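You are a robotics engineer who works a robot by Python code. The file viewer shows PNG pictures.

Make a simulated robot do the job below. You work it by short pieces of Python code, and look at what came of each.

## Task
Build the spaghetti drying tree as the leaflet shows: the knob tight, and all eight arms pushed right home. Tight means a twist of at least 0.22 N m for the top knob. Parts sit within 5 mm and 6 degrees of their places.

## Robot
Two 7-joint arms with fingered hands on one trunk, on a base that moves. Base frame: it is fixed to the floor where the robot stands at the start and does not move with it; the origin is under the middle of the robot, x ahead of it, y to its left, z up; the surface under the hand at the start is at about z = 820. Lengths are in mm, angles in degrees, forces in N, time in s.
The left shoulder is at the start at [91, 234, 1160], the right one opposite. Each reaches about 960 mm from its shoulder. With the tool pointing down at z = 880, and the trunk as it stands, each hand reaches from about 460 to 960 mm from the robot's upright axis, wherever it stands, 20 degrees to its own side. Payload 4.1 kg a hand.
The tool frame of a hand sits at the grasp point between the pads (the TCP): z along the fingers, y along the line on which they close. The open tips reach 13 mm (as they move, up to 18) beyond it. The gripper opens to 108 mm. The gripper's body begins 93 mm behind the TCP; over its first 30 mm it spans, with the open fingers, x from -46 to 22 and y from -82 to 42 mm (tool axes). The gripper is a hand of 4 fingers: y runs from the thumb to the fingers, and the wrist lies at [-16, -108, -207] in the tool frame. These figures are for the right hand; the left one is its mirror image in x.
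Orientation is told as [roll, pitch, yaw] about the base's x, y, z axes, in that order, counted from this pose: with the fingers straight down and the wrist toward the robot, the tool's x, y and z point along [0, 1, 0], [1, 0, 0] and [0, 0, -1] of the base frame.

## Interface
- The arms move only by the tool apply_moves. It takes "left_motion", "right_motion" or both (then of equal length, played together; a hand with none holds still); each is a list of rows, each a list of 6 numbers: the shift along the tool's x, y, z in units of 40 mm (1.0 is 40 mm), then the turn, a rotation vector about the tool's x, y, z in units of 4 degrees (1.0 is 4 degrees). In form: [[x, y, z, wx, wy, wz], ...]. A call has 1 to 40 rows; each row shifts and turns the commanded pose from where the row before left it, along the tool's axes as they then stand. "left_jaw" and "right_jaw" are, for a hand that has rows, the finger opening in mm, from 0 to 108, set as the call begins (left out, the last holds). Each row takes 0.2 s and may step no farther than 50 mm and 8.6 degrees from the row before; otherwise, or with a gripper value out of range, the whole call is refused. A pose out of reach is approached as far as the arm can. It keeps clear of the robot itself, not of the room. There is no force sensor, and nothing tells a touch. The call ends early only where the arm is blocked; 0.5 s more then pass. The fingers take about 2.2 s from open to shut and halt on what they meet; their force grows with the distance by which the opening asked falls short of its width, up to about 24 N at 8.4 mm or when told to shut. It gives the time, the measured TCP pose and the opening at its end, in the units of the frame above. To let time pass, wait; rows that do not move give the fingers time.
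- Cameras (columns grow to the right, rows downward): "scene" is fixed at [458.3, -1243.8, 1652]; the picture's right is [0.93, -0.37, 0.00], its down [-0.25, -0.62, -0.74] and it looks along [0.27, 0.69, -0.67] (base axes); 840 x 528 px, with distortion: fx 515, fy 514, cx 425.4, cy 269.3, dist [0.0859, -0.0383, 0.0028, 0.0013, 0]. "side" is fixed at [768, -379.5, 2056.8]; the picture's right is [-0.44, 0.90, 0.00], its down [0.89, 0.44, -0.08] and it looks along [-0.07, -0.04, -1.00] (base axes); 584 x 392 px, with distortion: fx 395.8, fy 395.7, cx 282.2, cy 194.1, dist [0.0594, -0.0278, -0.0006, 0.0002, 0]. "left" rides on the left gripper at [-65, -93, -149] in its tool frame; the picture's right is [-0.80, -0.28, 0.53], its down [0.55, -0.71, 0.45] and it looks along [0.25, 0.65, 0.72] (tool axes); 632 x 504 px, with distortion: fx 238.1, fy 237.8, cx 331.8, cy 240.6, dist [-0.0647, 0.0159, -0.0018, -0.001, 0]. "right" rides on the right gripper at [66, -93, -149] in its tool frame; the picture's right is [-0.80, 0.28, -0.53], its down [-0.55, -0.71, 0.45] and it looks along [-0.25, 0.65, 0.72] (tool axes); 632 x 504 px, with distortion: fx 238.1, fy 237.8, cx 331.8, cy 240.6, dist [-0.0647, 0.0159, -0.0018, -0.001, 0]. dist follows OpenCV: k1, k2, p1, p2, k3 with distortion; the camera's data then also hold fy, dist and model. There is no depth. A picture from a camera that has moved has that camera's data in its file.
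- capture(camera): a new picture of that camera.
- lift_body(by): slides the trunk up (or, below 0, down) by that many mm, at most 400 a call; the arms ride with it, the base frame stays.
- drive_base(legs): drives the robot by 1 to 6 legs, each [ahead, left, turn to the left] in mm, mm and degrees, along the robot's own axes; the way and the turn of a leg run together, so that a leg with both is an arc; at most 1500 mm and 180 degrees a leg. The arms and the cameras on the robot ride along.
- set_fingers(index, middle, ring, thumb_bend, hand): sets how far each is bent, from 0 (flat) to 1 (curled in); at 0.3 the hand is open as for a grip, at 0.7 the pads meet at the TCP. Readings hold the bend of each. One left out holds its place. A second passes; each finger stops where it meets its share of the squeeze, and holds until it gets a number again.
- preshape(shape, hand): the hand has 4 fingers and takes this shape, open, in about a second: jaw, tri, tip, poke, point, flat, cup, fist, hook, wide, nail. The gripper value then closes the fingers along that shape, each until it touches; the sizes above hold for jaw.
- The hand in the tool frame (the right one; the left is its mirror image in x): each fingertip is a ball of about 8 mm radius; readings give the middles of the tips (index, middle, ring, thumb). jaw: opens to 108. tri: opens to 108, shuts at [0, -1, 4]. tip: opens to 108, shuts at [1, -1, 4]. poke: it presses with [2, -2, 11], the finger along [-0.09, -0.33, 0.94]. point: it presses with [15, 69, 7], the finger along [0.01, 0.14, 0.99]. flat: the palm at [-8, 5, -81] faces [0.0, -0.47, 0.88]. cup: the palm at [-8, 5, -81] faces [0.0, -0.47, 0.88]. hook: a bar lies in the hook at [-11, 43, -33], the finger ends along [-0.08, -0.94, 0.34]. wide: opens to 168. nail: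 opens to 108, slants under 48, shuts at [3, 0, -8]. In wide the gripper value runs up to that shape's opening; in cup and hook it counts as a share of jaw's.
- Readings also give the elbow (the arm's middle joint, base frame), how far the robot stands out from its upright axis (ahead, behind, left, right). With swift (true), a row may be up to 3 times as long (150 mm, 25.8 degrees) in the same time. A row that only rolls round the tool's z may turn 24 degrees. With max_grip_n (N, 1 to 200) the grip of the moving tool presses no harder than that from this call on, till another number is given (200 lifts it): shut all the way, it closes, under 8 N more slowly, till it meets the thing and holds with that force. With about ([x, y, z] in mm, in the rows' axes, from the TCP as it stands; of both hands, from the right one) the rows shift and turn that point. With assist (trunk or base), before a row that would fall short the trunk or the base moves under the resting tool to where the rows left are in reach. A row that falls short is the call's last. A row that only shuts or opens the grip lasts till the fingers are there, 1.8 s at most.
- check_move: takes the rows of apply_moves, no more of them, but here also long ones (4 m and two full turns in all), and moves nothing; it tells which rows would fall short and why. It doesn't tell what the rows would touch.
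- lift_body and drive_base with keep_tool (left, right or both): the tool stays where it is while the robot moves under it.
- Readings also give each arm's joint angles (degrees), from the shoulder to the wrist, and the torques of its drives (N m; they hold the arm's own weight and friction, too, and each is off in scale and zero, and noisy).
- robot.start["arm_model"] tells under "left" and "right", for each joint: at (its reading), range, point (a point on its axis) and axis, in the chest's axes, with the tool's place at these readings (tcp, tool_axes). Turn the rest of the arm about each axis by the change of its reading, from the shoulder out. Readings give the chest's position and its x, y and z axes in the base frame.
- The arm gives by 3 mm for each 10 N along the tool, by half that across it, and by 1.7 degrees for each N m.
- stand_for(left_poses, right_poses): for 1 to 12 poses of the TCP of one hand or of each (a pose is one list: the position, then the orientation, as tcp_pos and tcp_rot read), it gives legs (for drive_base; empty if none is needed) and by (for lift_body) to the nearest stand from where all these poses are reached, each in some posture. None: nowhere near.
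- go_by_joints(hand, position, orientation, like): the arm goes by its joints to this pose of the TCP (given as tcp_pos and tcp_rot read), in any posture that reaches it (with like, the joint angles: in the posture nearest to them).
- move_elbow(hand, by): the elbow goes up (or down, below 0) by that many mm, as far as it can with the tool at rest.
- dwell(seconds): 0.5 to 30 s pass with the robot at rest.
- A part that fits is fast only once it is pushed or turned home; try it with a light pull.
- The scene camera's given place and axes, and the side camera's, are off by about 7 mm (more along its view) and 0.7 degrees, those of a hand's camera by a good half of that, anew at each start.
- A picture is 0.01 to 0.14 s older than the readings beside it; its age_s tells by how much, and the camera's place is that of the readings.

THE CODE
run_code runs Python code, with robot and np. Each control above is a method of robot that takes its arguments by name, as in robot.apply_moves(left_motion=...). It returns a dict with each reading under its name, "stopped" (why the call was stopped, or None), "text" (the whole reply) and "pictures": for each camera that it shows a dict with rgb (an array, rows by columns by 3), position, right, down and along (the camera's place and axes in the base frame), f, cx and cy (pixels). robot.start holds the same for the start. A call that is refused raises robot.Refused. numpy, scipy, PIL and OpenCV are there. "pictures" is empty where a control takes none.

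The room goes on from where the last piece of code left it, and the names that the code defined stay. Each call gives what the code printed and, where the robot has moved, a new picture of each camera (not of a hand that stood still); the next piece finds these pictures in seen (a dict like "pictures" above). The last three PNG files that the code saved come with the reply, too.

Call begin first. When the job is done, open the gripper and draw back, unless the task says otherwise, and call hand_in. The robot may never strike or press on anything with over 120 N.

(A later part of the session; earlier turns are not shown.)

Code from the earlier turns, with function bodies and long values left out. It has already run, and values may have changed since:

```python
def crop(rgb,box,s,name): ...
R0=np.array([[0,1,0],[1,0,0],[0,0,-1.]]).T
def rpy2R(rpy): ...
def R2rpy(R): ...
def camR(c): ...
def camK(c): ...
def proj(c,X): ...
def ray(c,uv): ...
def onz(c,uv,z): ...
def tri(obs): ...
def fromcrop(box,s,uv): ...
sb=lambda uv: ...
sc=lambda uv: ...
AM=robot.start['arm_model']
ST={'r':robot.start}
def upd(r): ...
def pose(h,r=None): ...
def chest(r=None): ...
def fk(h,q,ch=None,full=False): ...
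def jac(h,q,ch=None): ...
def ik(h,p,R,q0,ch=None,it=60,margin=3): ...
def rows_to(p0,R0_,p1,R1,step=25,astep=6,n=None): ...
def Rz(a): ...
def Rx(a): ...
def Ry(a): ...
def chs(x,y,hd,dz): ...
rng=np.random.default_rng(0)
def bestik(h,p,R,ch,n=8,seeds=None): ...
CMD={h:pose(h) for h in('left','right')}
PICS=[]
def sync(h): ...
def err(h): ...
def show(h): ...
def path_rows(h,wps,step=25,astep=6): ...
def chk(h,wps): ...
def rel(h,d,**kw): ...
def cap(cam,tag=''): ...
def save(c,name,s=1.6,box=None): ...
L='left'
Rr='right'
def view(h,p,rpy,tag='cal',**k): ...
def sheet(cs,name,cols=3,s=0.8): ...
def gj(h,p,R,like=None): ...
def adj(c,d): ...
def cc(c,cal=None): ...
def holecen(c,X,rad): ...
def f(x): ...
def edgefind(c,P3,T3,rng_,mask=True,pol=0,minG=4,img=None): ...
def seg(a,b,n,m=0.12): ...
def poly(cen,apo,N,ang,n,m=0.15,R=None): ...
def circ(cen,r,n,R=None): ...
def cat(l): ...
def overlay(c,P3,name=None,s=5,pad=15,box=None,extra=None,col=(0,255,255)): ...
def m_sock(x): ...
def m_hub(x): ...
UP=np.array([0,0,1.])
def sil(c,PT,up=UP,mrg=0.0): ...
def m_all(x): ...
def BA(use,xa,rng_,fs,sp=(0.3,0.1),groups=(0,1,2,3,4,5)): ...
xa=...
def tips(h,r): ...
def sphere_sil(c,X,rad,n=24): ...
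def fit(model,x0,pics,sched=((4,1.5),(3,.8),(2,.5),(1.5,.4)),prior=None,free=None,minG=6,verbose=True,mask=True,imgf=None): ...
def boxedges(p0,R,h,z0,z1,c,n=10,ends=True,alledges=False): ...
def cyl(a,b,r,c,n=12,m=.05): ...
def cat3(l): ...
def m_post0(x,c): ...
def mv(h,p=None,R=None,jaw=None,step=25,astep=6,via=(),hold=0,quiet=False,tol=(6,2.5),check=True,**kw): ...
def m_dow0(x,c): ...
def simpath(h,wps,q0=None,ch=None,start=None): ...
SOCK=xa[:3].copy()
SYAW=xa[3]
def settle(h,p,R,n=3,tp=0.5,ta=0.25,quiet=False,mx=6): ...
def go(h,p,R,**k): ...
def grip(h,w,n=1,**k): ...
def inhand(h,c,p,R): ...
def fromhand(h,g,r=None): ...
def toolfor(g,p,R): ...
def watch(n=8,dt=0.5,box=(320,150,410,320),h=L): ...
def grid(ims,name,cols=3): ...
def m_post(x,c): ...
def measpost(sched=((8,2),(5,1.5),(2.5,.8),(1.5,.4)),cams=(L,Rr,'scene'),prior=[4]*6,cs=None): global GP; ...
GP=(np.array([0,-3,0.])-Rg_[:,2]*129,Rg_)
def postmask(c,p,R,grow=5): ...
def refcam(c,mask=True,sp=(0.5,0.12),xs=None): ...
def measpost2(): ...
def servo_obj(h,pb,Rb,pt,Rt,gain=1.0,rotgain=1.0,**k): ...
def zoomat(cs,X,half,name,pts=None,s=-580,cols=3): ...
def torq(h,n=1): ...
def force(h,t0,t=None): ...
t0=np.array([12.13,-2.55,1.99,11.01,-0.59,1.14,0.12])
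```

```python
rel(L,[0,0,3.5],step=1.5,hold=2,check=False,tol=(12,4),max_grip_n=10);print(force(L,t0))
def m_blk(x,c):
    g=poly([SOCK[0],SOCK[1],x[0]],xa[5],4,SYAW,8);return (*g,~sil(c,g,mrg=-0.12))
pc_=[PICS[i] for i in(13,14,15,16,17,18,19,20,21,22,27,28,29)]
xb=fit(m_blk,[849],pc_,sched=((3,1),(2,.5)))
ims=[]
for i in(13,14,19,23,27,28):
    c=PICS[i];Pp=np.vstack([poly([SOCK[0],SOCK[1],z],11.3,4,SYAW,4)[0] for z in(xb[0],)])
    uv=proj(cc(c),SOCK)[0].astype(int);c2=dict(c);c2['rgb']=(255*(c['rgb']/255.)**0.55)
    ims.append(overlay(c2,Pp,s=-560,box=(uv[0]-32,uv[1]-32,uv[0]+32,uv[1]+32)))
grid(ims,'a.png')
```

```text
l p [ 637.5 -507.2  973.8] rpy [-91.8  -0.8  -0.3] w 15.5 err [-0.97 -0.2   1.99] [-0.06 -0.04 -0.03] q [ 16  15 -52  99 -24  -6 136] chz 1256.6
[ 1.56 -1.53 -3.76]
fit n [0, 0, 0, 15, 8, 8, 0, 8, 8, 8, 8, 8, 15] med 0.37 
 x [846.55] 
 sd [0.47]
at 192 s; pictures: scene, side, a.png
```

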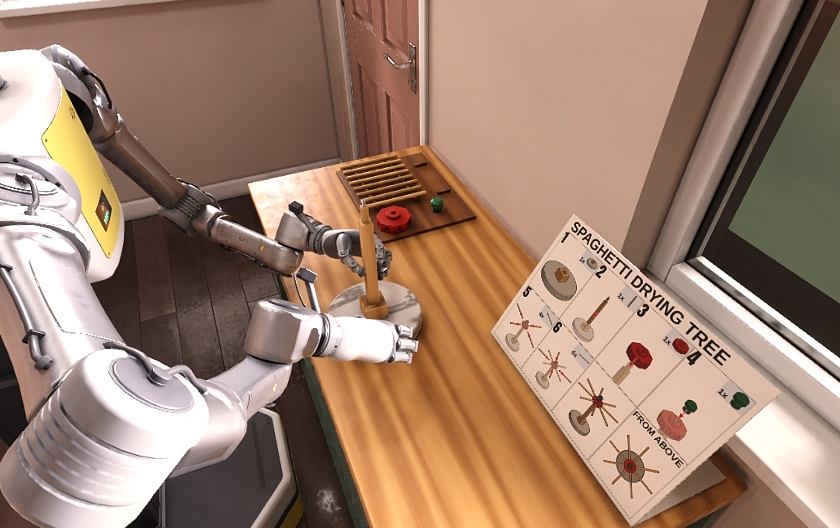

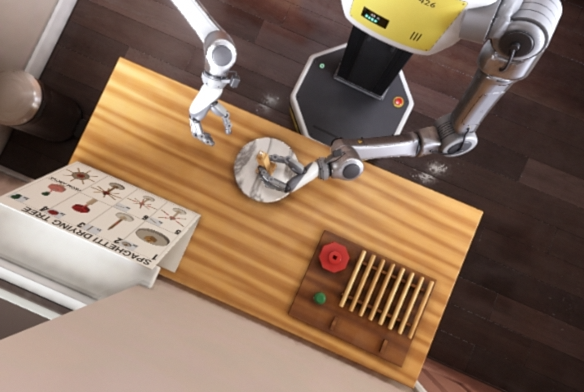

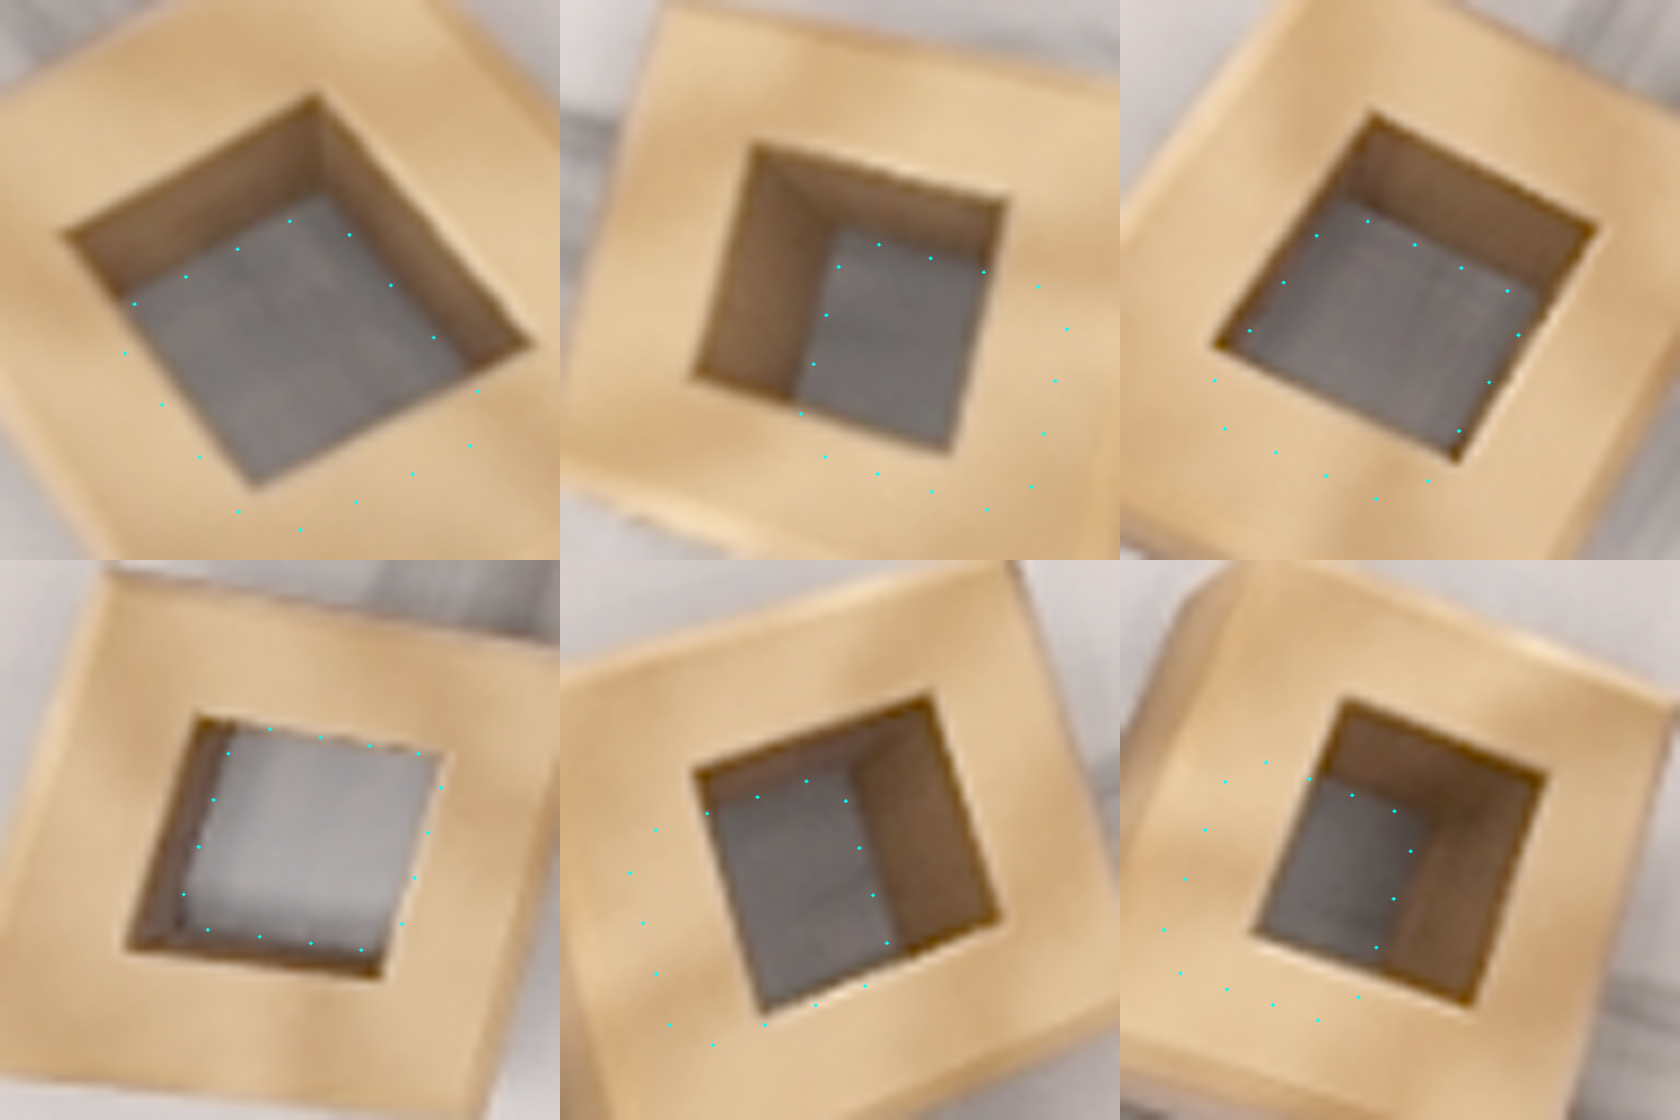

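```python
def m_floor(x,c):
    g=poly([SOCK[0],SOCK[1],x[0]],x[1],4,SYAW,8);cam=cc(c)['position']
    top=g[0]+(cam-g[0])*((SOCK[2]-g[0][:,2])/(cam[2]-g[0][:,2]))[:,None];loc=(top-SOCK)@Rz(SYAW)
    return (*g,abs(loc[:,:2]).max(1)<9)
fit(m_floor,[849,11.4],pc_,sched=((2,1),(1.5,.5)),minG=3)
fit(m_floor,[849,11.4],pc_,sched=((2,1),(1.5,.5)),minG=3,free=[0])
def m_blk(x,c):
    g=poly([SOCK[0],SOCK[1],x[0]],x[1],4,SYAW,8);return (*g,~sil(c,g,mrg=-0.12))
xb=fit(m_blk,[849,24],pc_+PICS[-2:],sched=((3,1),(2,.5)))
```

```text
fit n [13, 12, 8, 0, 8, 11, 8, 8, 11, 0, 13, 10, 0] med 0.16 
 x [850.95  10.98] 
 sd [1.26 0.29]
fit n [13, 11, 8, 0, 8, 11, 8, 8, 10, 0, 11, 9, 0] med 0.20 
 x [849.31  11.4 ] 
 sd [0.33 0.  ]
fit n [0, 0, 0, 14, 8, 8, 0, 8, 8, 8, 8, 8, 15, 16, 16] med 0.13 
 x [850.41  24.21] 
 sd [0.41 0.12]
at 192 s; pictures: none, as the robot has not moved
```

```python
for i in range(3):
    rel(L,[0,0,2.5],step=1.5,hold=2,check=False,tol=(12,4));print(force(L,t0));pb,Rb=measpost2()
    if force(L,t0)[2]>5: break
```

```text
l p [ 638.5 -507.6  975.7] rpy [-91.6  -0.6  -0.2] w 14.4 err [ 0.03 -0.6   1.39] [0.14 0.16 0.07] q [ 16  15 -52  99 -24  -6 136] chz 1256.5
[ 1.05 -1.7   0.7 ]
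 refcam left 13 [-0.42 -0.13  0.06  0.03 -0.1   0.09]
 refcam right 30 [ 0.    0.22  0.07 -0.04  0.06 -0.08]
fit n [55, 53] med 0.30 
 x [ 635.99 -509.29  852.31   -0.21    0.4     0.15] 
 sd [0.25 0.35 0.26 0.12 0.08 0.45]
post bottom-sock [  0.34  -0.78 -33.37] tilt/yaw [-0.4   0.09  0.68] inhand [123.36  -3.79  -1.75]
l p [ 639.2 -506.   978.1] rpy [-91.6  -0.6  -0.2] w 14.6 err [0.73 1.   1.29] [0.14 0.16 0.07] q [ 17  15 -52  99 -24  -7 136] chz 1256.6
[ 0.76 -0.76  0.35]
 refcam left 14 [ 0.06 -0.1   0.14  0.03  0.01  0.01]
 refcam right 30 [ 0.05  0.19  0.1  -0.05  0.08 -0.08]
fit n [55, 53] med 0.23 
 x [ 635.67 -509.39  855.84   -0.33    0.38    0.07] 
 sd [0.23 0.32 0.25 0.11 0.08 0.43]
post bottom-sock [  0.02  -0.88 -29.84] tilt/yaw [-0.73  0.47  0.75] inhand [122.27  -4.8   -0.02]
l p [ 638.3 -506.4  980.7] rpy [-91.6  -0.7  -0.2] w 14.6 err [-0.17  0.6   1.39] [0.14 0.06 0.07] q [ 17  15 -52 100 -23  -7 136] chz 1256.6
[ 0.96 -1.1   0.47]
 refcam left 13 [-0.28 -0.21  0.16  0.06 -0.05  0.08]
 refcam right 30 [ 0.04  0.15  0.09 -0.04  0.07 -0.07]
fit n [56, 51] med 0.24 
 x [ 635.8  -509.46  859.06    0.01   -0.24   -0.11] 
 sd [0.23 0.31 0.25 0.11 0.08 0.42]
post bottom-sock [  0.15  -0.96 -26.61] tilt/yaw [-0.73  0.13  0.64] inhand [121.64  -3.97  -0.42]
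at 198 s; pictures: scene, left, side, a.png
```

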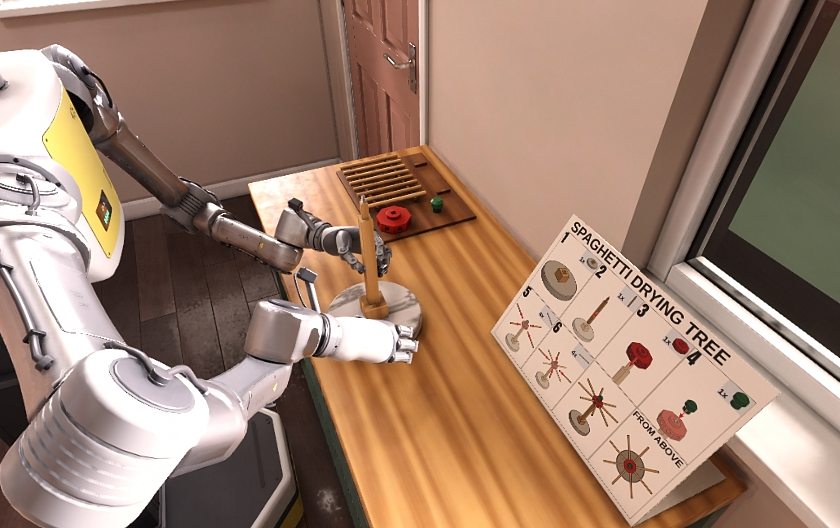

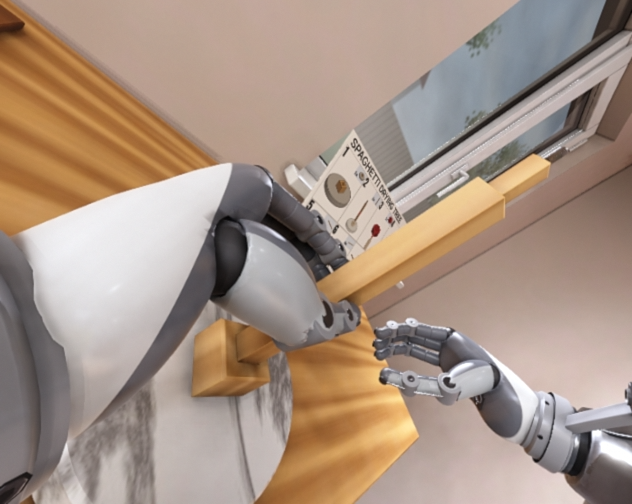

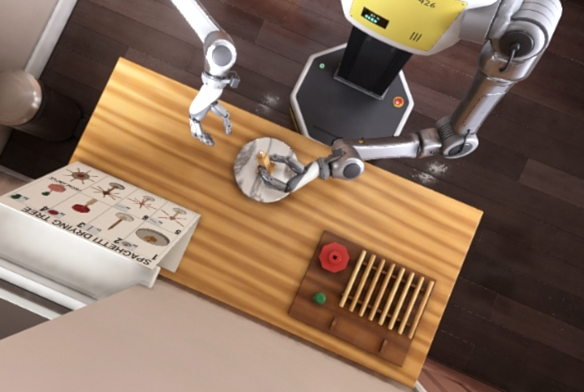

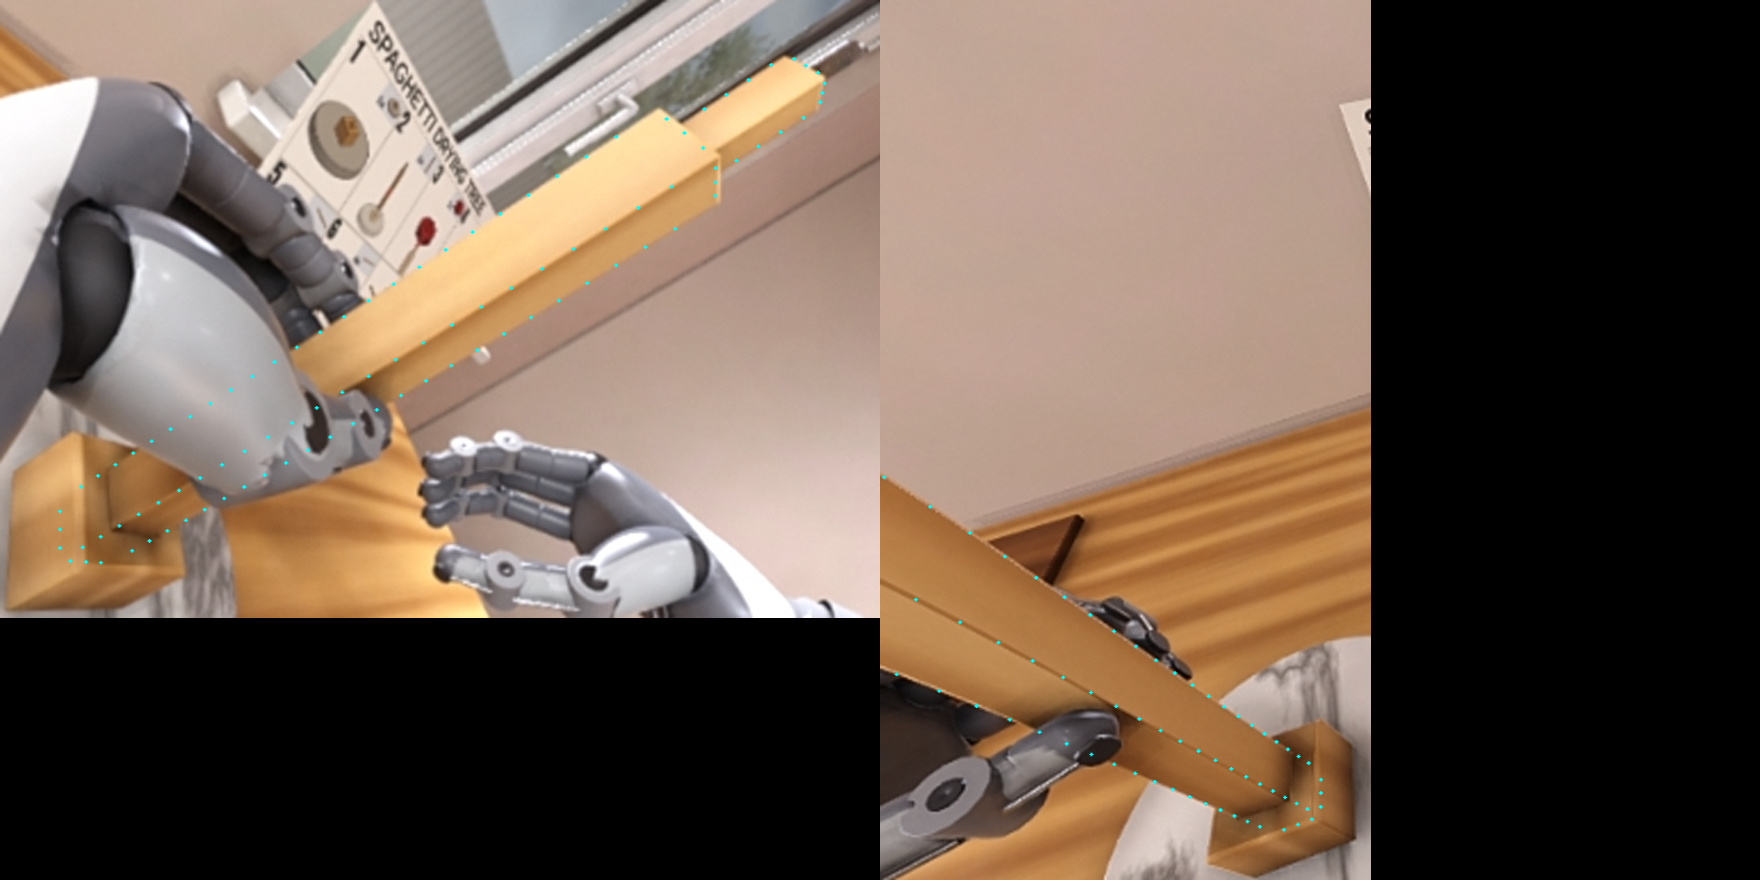

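```python
rel(L,[0,0,-10],step=2,hold=2,check=False,tol=(12,4));print(force(L,t0));pb,Rb=measpost2()
grip(L,50)
rel(L,[-10,70,20],step=12,hold=1)
rel(L,[30,60,20],hold=2)
cs=[cap(L,'post'),cap(Rr,'post')]
```

```text
l p [ 636.8 -505.3  973.9] rpy [-91.7  -0.8  -0.4] w 15.0 err [-1.67  1.7   4.59] [ 0.04 -0.04 -0.13] q [ 16  15 -52  99 -24  -5 135] chz 1256.6
[-0.07 -0.18 -8.41]
 refcam left 12 [-0.11 -0.27  0.23  0.09  0.02  0.04]
 refcam right 31 [ 0.01  0.13  0.1  -0.05  0.07 -0.07]
fit n [55, 51] med 0.22 
 x [ 635.42 -510.77  850.53   -0.34   -0.07    0.15] 
 sd [0.24 0.34 0.25 0.11 0.08 0.42]
post bottom-sock [ -0.23  -2.26 -35.14] tilt/yaw [-1.16 -0.04  0.58] inhand [123.44  -3.16   1.81]
l p [ 637.5 -505.2  971.3] rpy [-91.6  -0.7  -0.3] w 47.3 err [-0.97  1.8   1.99] [ 0.14  0.06 -0.03] q [ 16  15 -52  98 -24  -5 135] chz 1256.6
  tips [[-9.2, 33.7, 5.2], [9.8, 31.9, 4.6], [28.1, 33.3, 0.4], [3.2, -33.5, 3.2]]
l p [ 627.  -435.2  990.6] rpy [-91.5  -0.7  -0.2] w 47.4 err [-1.47  1.8   1.29] [0.24 0.06 0.08] q [ 14  25 -50 108 -20  -6 137] chz 1256.9
l p [ 660.1 -377.7 1011.6] rpy [-91.6  -0.7  -0.3] w 47.4 err [ 1.63 -0.7   2.29] [ 0.14  0.06 -0.03] q [ 17  34 -48 109 -14  -2 139] chz 1256.9
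at 205 s; pictures: scene, left, side, a.png
```

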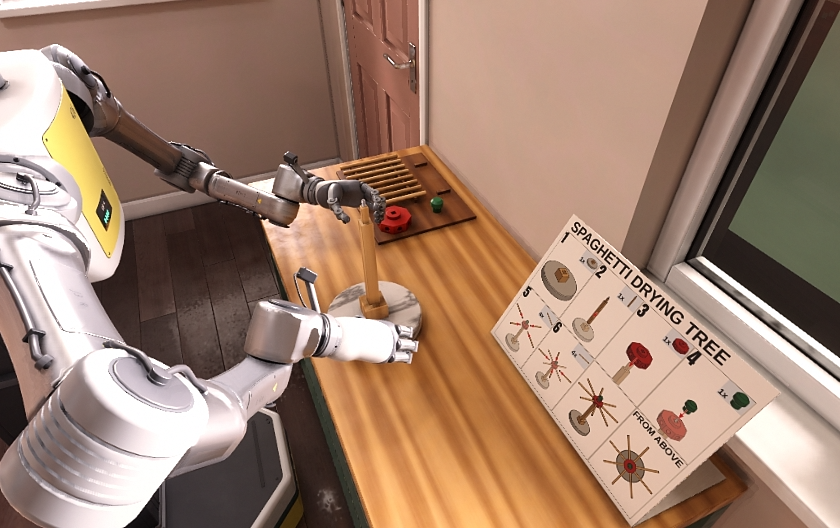

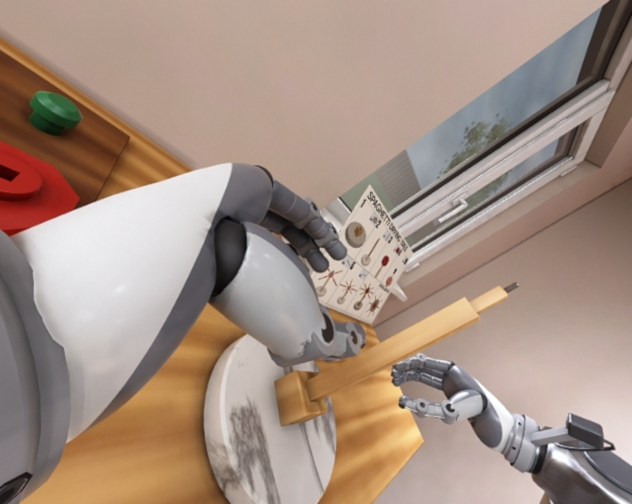

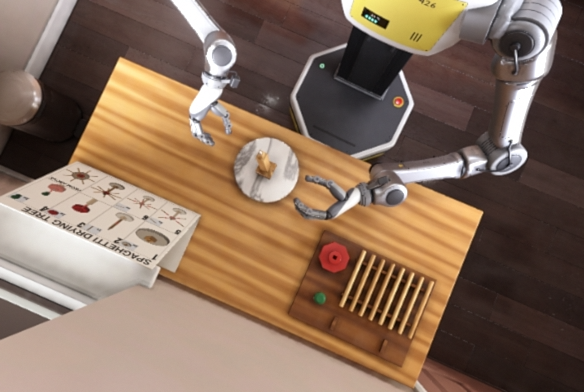

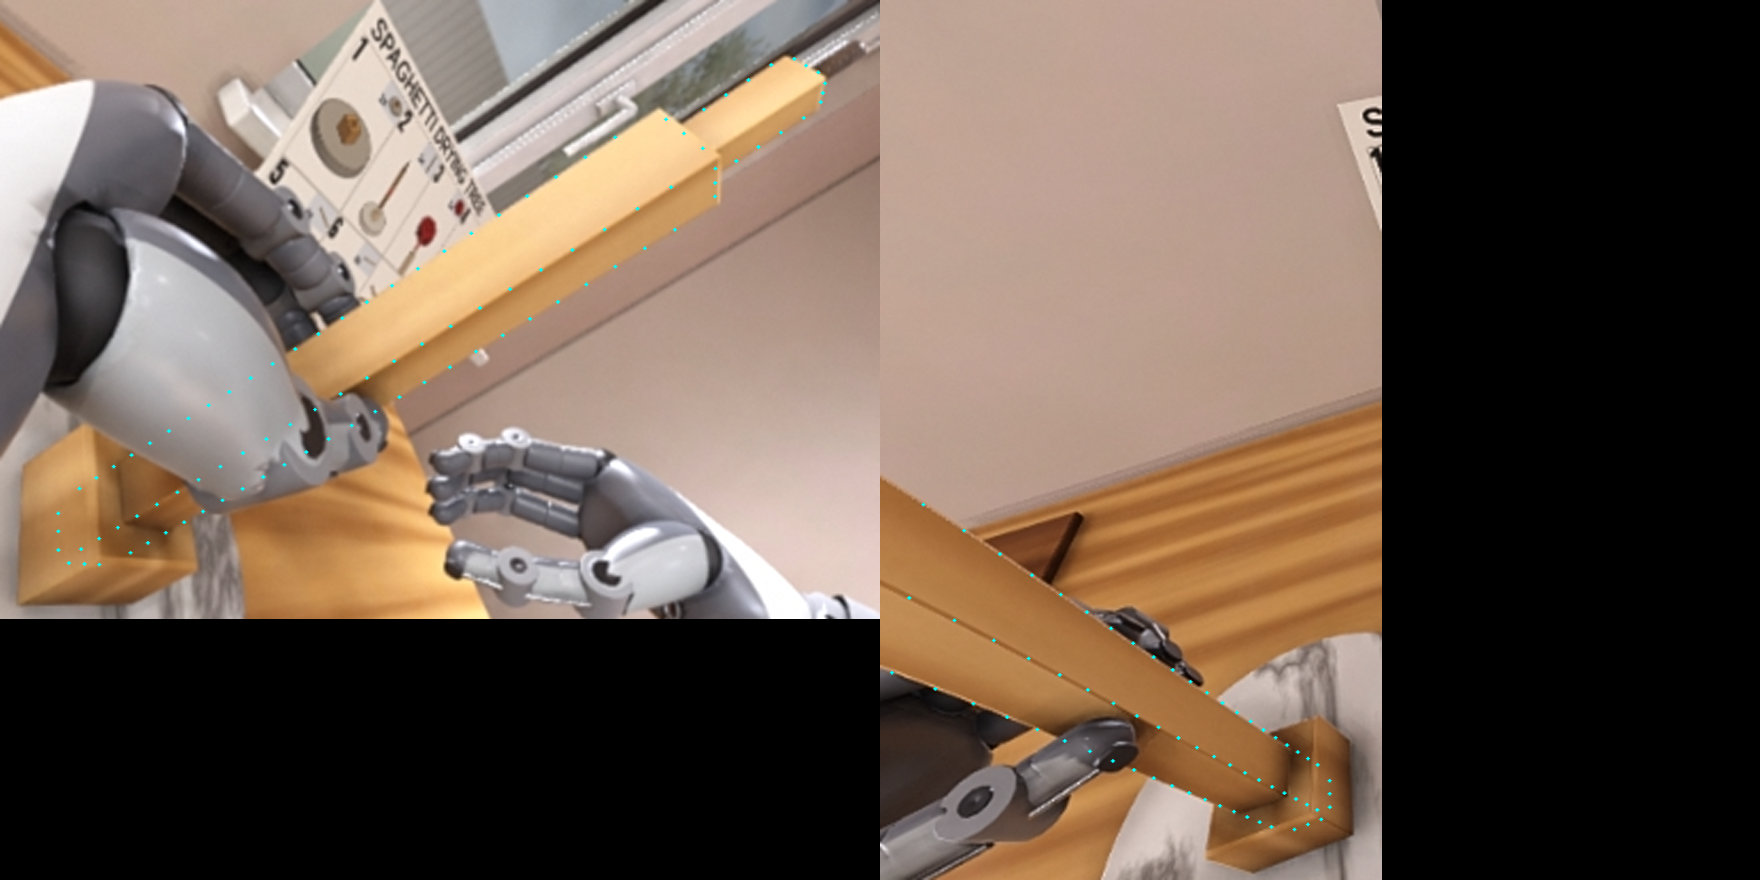

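```python
mv(L,(760,-230,1080),Rx(-45)@R0,step=25,astep=6);print(ST['r']['left_elbow'])
mv(L,(784,-205,960),rpy2R([0,0,xa[13]]),step=25,astep=6);print(ST['r']['left_elbow'])
r=upd(robot.preshape(shape='tri',hand=L));print(r['left_fingertips'])
for w in(85,98): grip(L,w)
Rh=Rz(SYAW)@Rx(90)@R0
def sols(h,p,R,ch=None,n=30):
    rg=np.array(AM[h]['range']);o=[]
    for _ in range(n):
        q,e=ik(h,np.array(p,float),R,rng.uniform(rg[:,0]*.8+rg[:,1]*.2,rg[:,0]*.2+rg[:,1]*.8),ch,it=40)
        if e<1: o.append((np.minimum(q-rg[:,0],rg[:,1]-q).min(),q,fk(h,q,ch,True)[2][3]))
    o.sort(key=lambda a:a[2][2]);return o
for m_,q,el in sols(Rr,(636,-508,1000),Rh): print(round(m_),q.round(),el.round())
```

```text
l p [ 760.6 -230.1 1078.2] rpy [-44.9  -0.1  -0.1] w 47.4 err [ 0.6 -0.1 -1.8] [ 0.1 -0.1 -0.1] q [  83   73 -102  116   20  -14  134] chz 1255.2
[435.6, 167.3, 1330.2]
l p [ 784.  -203.7  962.5] rpy [0.  0.3 2.2] w 47.4 err [0.  1.3 2.5] [-0.01  0.3  -0.01] q [ 101   51 -126  112   39  -46  115] chz 1253.6
[525.3, 41.4, 1375.6]
[[-9.0, 58.7, 4.3], [9.6, 60.6, 4.0], [28.3, -8.3, -57.1], [6.8, -60.5, 1.9]]
l p [ 783.6 -203.9  962. ] rpy [0.  0.2 2.2] w 85.3 err [-0.4  1.1  2. ] [-0.01  0.2  -0.01] q [ 100   51 -126  112   39  -46  115] chz 1253.7
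  tips [[-9.7, 50.0, 4.9], [9.8, 50.2, 4.8], [26.9, -8.5, -59.7], [5.9, -48.8, 2.9]]
l p [ 783.6 -203.9  962. ] rpy [0.  0.2 2.2] w 97.0 err [-0.4  1.1  2. ] [-0.01  0.2  -0.01] q [ 100   51 -126  112   39  -46  115] chz 1253.7
  tips [[-9.1, 57.2, 3.8], [10.0, 57.1, 3.7], [26.9, -8.5, -59.7], [7.0, -56.9, 1.7]]
6 [   2.    9.   12.   99.  -88.   64. -166.] [ 219. -666.  878.]
4 [   9.   -9.   33.  100. -103.   86. -168.] [ 259. -553.  882.]
22 [ -1.  22.   1. 122.  86. -49.  40.] [ 197. -742.  898.]
5 [ 14. -18.  38. 123.  69. -97.  30.] [ 281. -494.  899.]
4 [ 15. -19.  39. 123.  68. -98.  30.] [ 284. -490.  901.]
3 [   1.   23.   -3.   99.  -74.   47. -169.] [ 209. -749.  902.]
3 [   1.   24.   -3.   99.  -74.   47. -169.] [ 209. -750.  903.]
3 [   1.   24.   -3.   99.  -74.   47. -169.] [ 209. -750.  903.]
3 [  16.  -20.   41.  123.   67. -100.   29.] [ 290. -482.  906.]
4 [  4.  44. -27. 104. -38.  24. 168.] [ 226. -855.  972.]
4 [  4.  44. -27. 104. -38.  24. 168.] [ 226. -855.  972.]
23 [  6.  50. -36. 108. -16.  17. 149.] [ 237. -881. 1001.]
28 [ 10.  57. -44. 116.  19.  12. 117.] [ 252. -905. 1035.]
27 [ 11.  58. -45. 117.  27.  11. 109.] [ 255. -909. 1042.]
26 [ 11.  59. -45. 118.  31.  11. 106.] [ 257. -911. 1045.]
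25 [ 12.  59. -46. 119.  36.  10. 101.] [ 259. -914. 1051.]
25 [ 12.  60. -46. 119.  41.  10.  98.] [ 262. -916. 1055.]
19 [ 13.  60. -30. 119. 145. -10.   3.] [ 267. -920. 1063.]
22 [ 15.  63. -49. 122.  58.  11.  82.] [ 274. -925. 1076.]
3 [ 15.  62. -33. 116. 161. -12. -12.] [ 278. -925. 1077.]
22 [ 16.  63. -50. 122.  59.  11.  82.] [ 275. -926. 1078.]
22 [ 17.  65. -51. 122.  64.  12.  78.] [ 280. -929. 1086.]
22 [ 17.  65. -51. 122.  64.  12.  78.] [ 280. -929. 1086.]
21 [ 18.  65. -52. 123.  67.  13.  75.] [ 284. -930. 1092.]
32 [  38.   71.  -69.  104. -132.  -28.  -72.] [ 350. -932. 1163.]
33 [  39.   71.  -70.  103. -131.  -29.  -72.] [ 351. -932. 1165.]
41 [  46.   72.  -80.  103. -123.  -34.  -78.] [ 370. -927. 1185.]
42 [  47.   72.  -82.  102. -122.  -35.  -79.] [ 373. -927. 1188.]
at 212 s; pictures: scene, left, side
```

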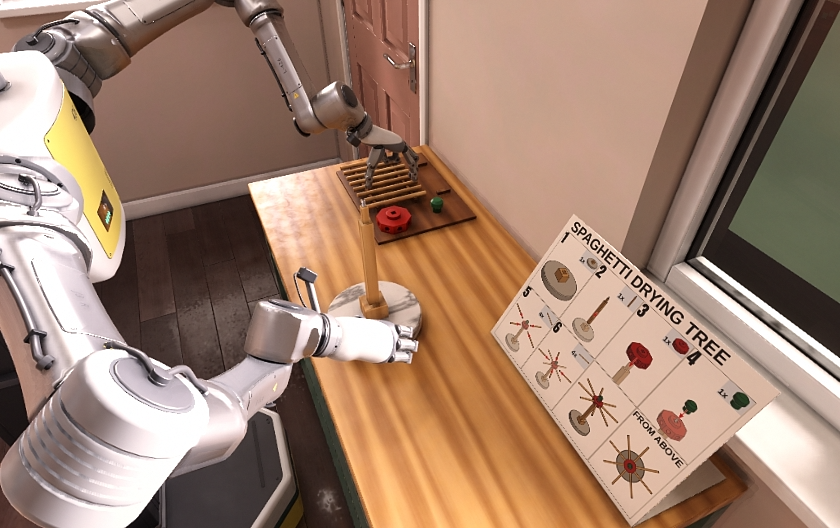

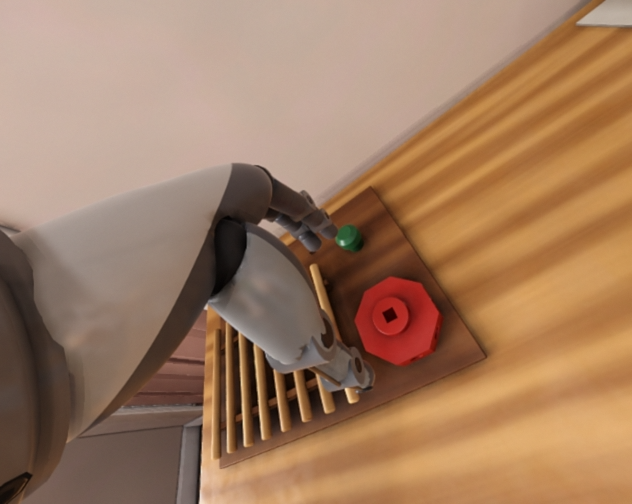

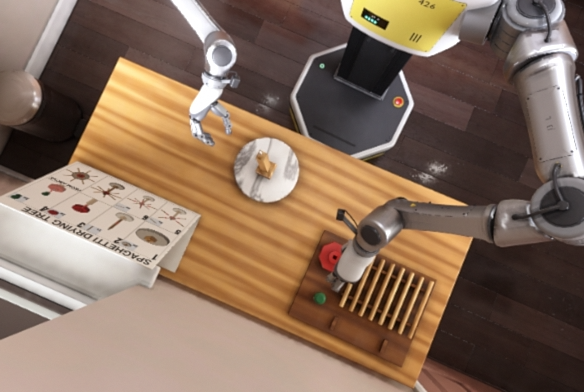

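```python
q0=np.array(ST['r']['right_joint angles'])
pt=np.array([630,-640,1030.])
q,e=ik(Rr,pt,Rh,[10,57,-44,116,19,12,117]);print(q,e)
for t in np.linspace(0,1,8):
    p,R,pts,_=fk(Rr,q0+(q-q0)*t,full=True);print(p.round(),R2rpy(R).round(),pts[3].round(),pts[5].round())
```

```text
[  7.05  74.5  -42.23 109.83  24.02  31.17 122.8 ] 0.005197215009087002
[ 616. -659.  951.] [ 40.  -0. -35.] [ 315. -958. 1292.] [ 443. -715. 1099.]
[ 612. -634.  925.] [ 40.   7. -28.] [ 316. -959. 1269.] [ 466. -719. 1086.]
[ 609. -609.  912.] [ 43.  14. -21.] [ 313. -960. 1244.] [ 486. -727. 1073.]
[ 608. -589.  915.] [ 51.  18. -13.] [ 305. -961. 1220.] [ 503. -739. 1061.]
[ 610. -577.  930.] [60. 18. -6.] [ 292. -962. 1196.] [ 517. -756. 1049.]
[ 617. -579.  957.] [71. 15. -0.] [ 274. -962. 1173.] [ 526. -780. 1037.]
[ 625. -600.  991.] [81.  9.  2.] [ 253. -962. 1153.] [ 529. -810. 1025.]
[ 630. -640. 1030.] [90. -0.  0.] [ 226. -961. 1136.] [ 523. -848. 1014.]
at 212 s; pictures: none, as the robot has not moved
```

```python
mv(Rr,(630,-680,1030),Rh,jaw=50);print(ST['r']['right_elbow'])
r=upd(robot.preshape(shape='tri',hand=Rr));grip(Rr,50)
mv(Rr,(634,-600,1025),Rh,hold=2);print(ST['r']['right_elbow'])
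upd(robot.dwell(seconds=0.5));cs.append(cap(Rr,'post'));cs.append(cap(L,'post'))
```

```text
r p [ 629.3 -681.7 1029.3] rpy [90.2  0.   0.2] w 47.3 err [-0.7 -1.7 -0.7] [ 0.2   0.   -0.26] q [ -2  64 -22  99  -8  39 151] chz 1255.1
[190.3, -934.7, 1075.3]
r p [ 629.6 -681.3 1029.1] rpy [90.   0.1  0.1] w 49.6 err [-0.4 -1.3 -0.9] [-0.    0.1  -0.36] q [ -2  64 -22  99  -8  39 151] chz 1255.0
  tips [[8.6, 31.9, 3.4], [-10.0, 32.6, 4.0], [-26.6, -7.5, -60.4], [-2.8, -33.6, 2.8]]
r p [ 635.3 -598.7 1026.3] rpy [90.3  0.1  0.1] w 50.1 err [1.3 1.3 1.3] [ 0.3   0.1  -0.36] q [  1  59 -28 106 -11  27 150] chz 1255.1
[205.5, -917.9, 1044.1]
at 219 s; pictures: scene, right, side
```

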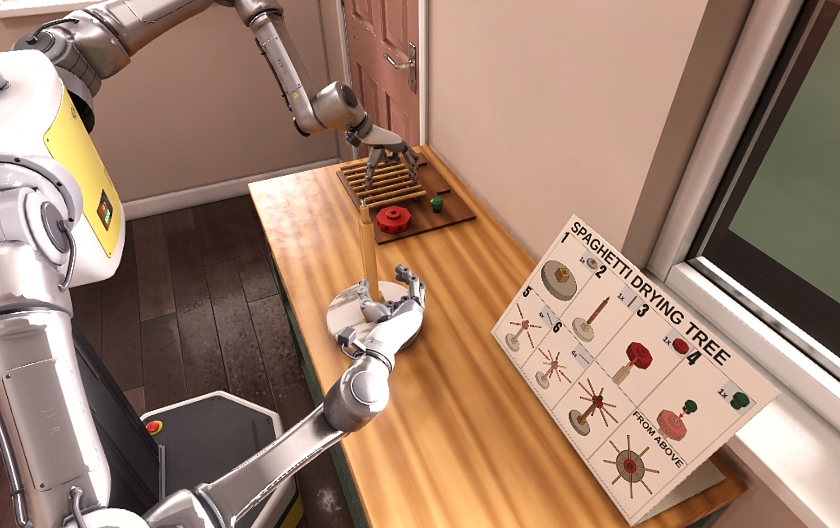

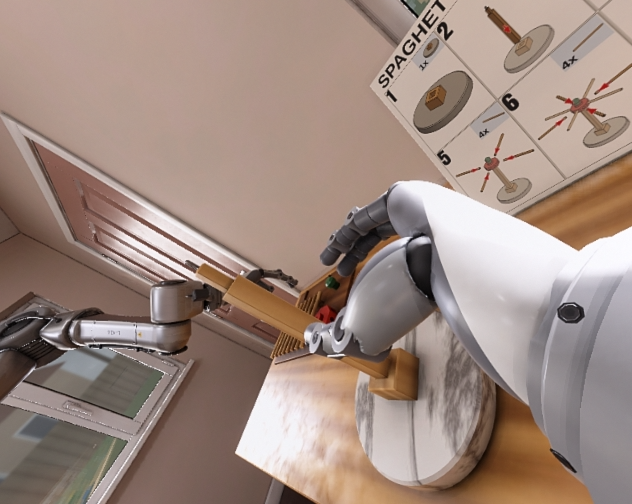

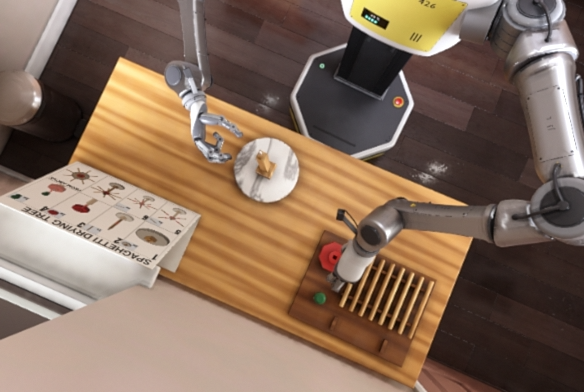

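```python
go(Rr,(SOCK[0]+1.5,SOCK[1]-2,1025),Rh,step=12)
grip(Rr,0,max_grip_n=8);upd(robot.dwell(seconds=1.5));print(ST['r']['right_fingertips'],ST['r']['right_grip_width'])
HUB0=xa[10:13].copy();Rhub0=Rz(xa[13]);Rgh=rpy2R([0,0,xa[13]])
gp=np.array([HUB0[0],HUB0[1],846.5])-Rgh@np.array([2.0,0,0])
go(L,gp+[0,0,45],Rgh,jaw=102)
off=CMD[L][0]-pose(L)[0]
mv(L,gp+off,step=10,hold=2);settle(L,gp,Rgh);print(ST['r']['left_fingertips'])
```

```text
r p [ 636.8 -511.4 1023.3] rpy [90.1  0.   0.1] w 50.1 err [-0.35 -0.89 -1.7 ] [ 0.1   0.   -0.36] q [  7  53 -36 112 -14  14 149] chz 1255.9
r settled [ 636.8 -510.1 1024.9] res [-0.35  0.41 -0.1 ] [0.2  0.1  0.14] n 2
r p [ 636.7 -510.1 1024.8] rpy [90.   0.   0.5] w 17.6 err [-0.89  0.58 -1.  ] [ 0.21  0.07 -0.1 ] q [  7  53 -36 112 -14  15 150] chz 1255.8
  tips [[10.1, 13.5, 4.0], [-9.0, 14.1, 3.5], [-26.8, -7.1, -60.2], [-0.6, -22.0, 2.5]]
[[9.0, 12.2, 5.5], [-9.0, 14.1, 3.5], [-26.6, -5.0, -70.6], [-0.8, -19.3, 2.5]] 15.4
l p [ 785.1 -208.3  892.8] rpy [0.  0.2 2.2] w 101.1 err [ 1.14 -0.66  1.3 ] [-0.01  0.2  -0.01] q [  92   47 -125  107   32  -46  119] chz 1256.4
l settled [ 782.5 -206.8  890.2] res [-1.46  0.84 -1.3 ] [-0.01  0.2  -0.01] n 2
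l p [ 785.6 -207.9  847.4] rpy [0.  0.2 2.2] w 101.1 err [0.2  1.24 1.68] [-0.01  0.2  -0.01] q [  87   44 -125  102   27  -46  121] chz 1256.6
l settled [ 784.5 -207.   847.2] res [0.54 0.64 0.7 ] [-0.01  0.2  -0.01] n 2
[[-8.9, 59.3, 4.2], [10.4, 57.6, 4.2], [26.9, -8.5, -59.7], [7.2, -59.1, 2.9]]
at 235 s; pictures: scene, right, left, side
```

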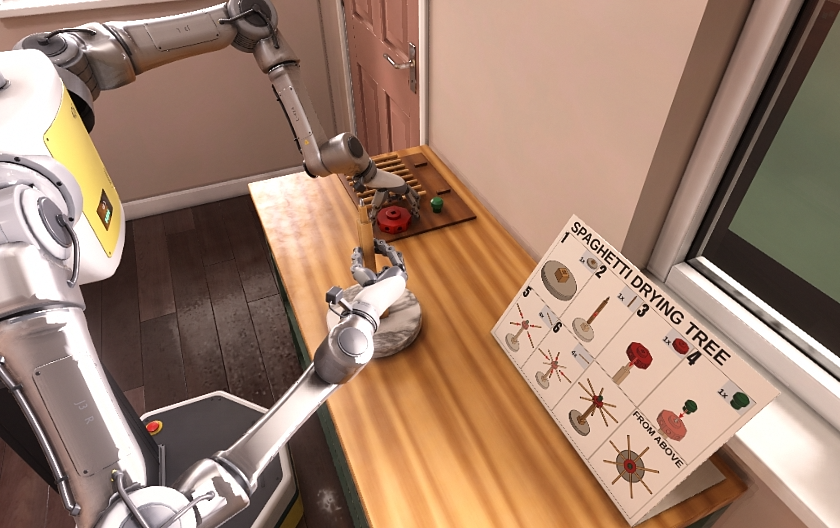

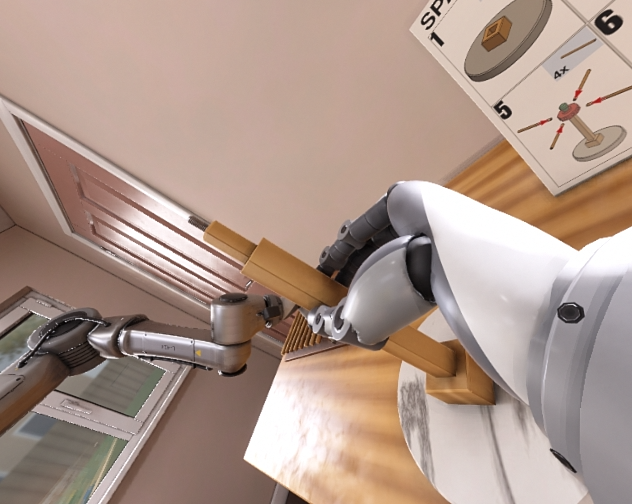

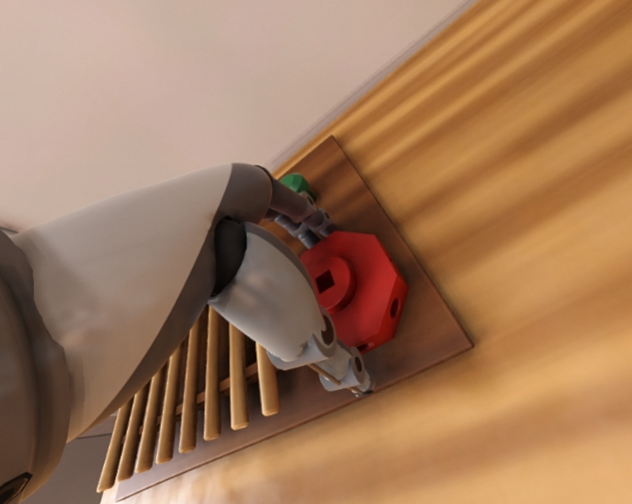

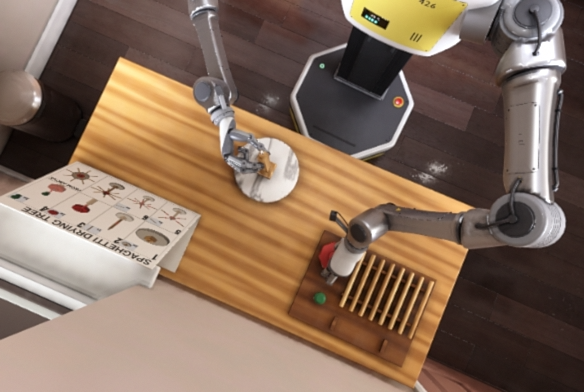

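```python
grip(L,0,max_grip_n=11);upd(robot.dwell(seconds=1.5));print(ST['r']['left_fingertips'],ST['r']['left_grip_width'])
rel(L,[0,0,40],step=8,hold=2);upd(robot.dwell(seconds=1.0));print(ST['r']['left_fingertips'],ST['r']['left_grip_width'])
HD=dict(ap=42.3,H=26.5,bh=36.6,br=18,hz=13.2,hr=6.4,sq=6.2)
def hubmodel(p,R,c,D=None,holes=True,boss=True,sq=True,alle=True):
    D=D or HD;cam=R.T@(cc(c)['position']-p);o=[];ap=D['ap'];H=D['H']
    ang=np.radians(np.arange(8)*45.);N=np.c_[np.cos(ang),np.sin(ang),0*ang];Tn=np.c_[-np.sin(ang),np.cos(ang),0*ang];hw=ap*np.tan(np.pi/8)
    dist=np.linalg.norm(cam);fd=(N@cam-ap)/dist;fv=fd>0;top=cam[2]>H;bot=cam[2]<0
    for i in range(8):
        a=N[i]*ap-Tn[i]*hw;b=N[i]*ap+Tn[i]*hw
        for z,v in((H,top),(0,bot)):
            o.append((*seg(a+[0,0,z],b+[0,0,z],5,.15),np.full(5,(v!=fv[i]) or (alle and v and fd[i]>0.15 and abs(cam[2]-z)/dist>0.1))))
        o.append((*seg(b,b+[0,0,H],4,.15),np.full(4,fv[i]!=fv[(i+1)%8] or (alle and min(fd[i],fd[(i+1)%8])>0.15))))
        g=circ(N[i]*ap+[0,0,D['hz']],D['hr'],12,np.c_[Tn[i],UP,N[i]]);o.append((*g,np.full(12,holes and fd[i]>0.3)))
    g=poly([0,0,D['bh']],D['sq'],4,0,4,.25);o.append((*g,np.full(16,sq and (cam[2]-D['bh'])/dist>0.35)))
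    g=poly([0,0,0],D['sq'],4,0,4,.25);o.append((*g,np.full(16,sq and -cam[2]/dist>0.2)))
    P_,T,V=cat3(o);return P_@R.T+p,T@R.T,V
keys=['ap','H','bh','hz','hr']
def m_h(x,c):
    D=dict(HD);D.update(zip(keys,x[4:]));return hubmodel(x[:3],Rz(x[3]),c,D)
ph=[PICS[i] for i in(8,9,10,11,12,18,20,21,27,30,31,32)]
x=fit(m_h,[HUB0[0],HUB0[1],828.7,xa[13]]+[HD[k] for k in keys],ph,sched=((2.5,.8),(2,.5),(1.5,.4)),minG=4)
grid([overlay(c,(lambda o:o[0][o[2]])(m_h(x,c)),s=-580,pad=6) for c in [PICS[i] for i in(8,11,21,30,31,32)]],'a.png')
```

```text
l p [ 784.1 -207.1  847.2] rpy [0.  0.2 2.2] w 80.9 err [-0.16  0.62  2.12] [-0.01  0.2  -0.01] q [  86   44 -125  102   27  -45  121] chz 1256.5
  tips [[-10.3, 47.3, 4.1], [10.0, 48.8, 3.6], [26.5, -8.7, -62.0], [5.0, -46.9, 2.7]]
[[-10.7, 46.6, 4.0], [9.5, 48.0, 4.2], [27.4, -4.3, -70.9], [5.0, -46.9, 2.7]] 78.7
l p [ 784.3 -208.1  887.4] rpy [0.  0.2 2.2] w 78.1 err [ 0.04 -0.38  2.32] [-0.01  0.2  -0.01] q [  91   47 -124  106   31  -46  119] chz 1256.5
[[-10.7, 46.6, 4.0], [9.5, 48.0, 4.2], [27.4, -4.3, -70.9], [5.0, -46.9, 2.7]] 77.7
fit n [71, 68, 64, 76, 56, 82, 121, 122, 121, 78, 120, 58] med 0.13 
 x [ 783.85 -205.68  829.2     2.18   42.17   26.23   36.16   14.39    5.78] 
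 sd [0.05 0.04 0.18 0.11 0.04 0.21 0.22 0.23 0.11]
at 240 s; pictures: scene, left, side, a.png
```

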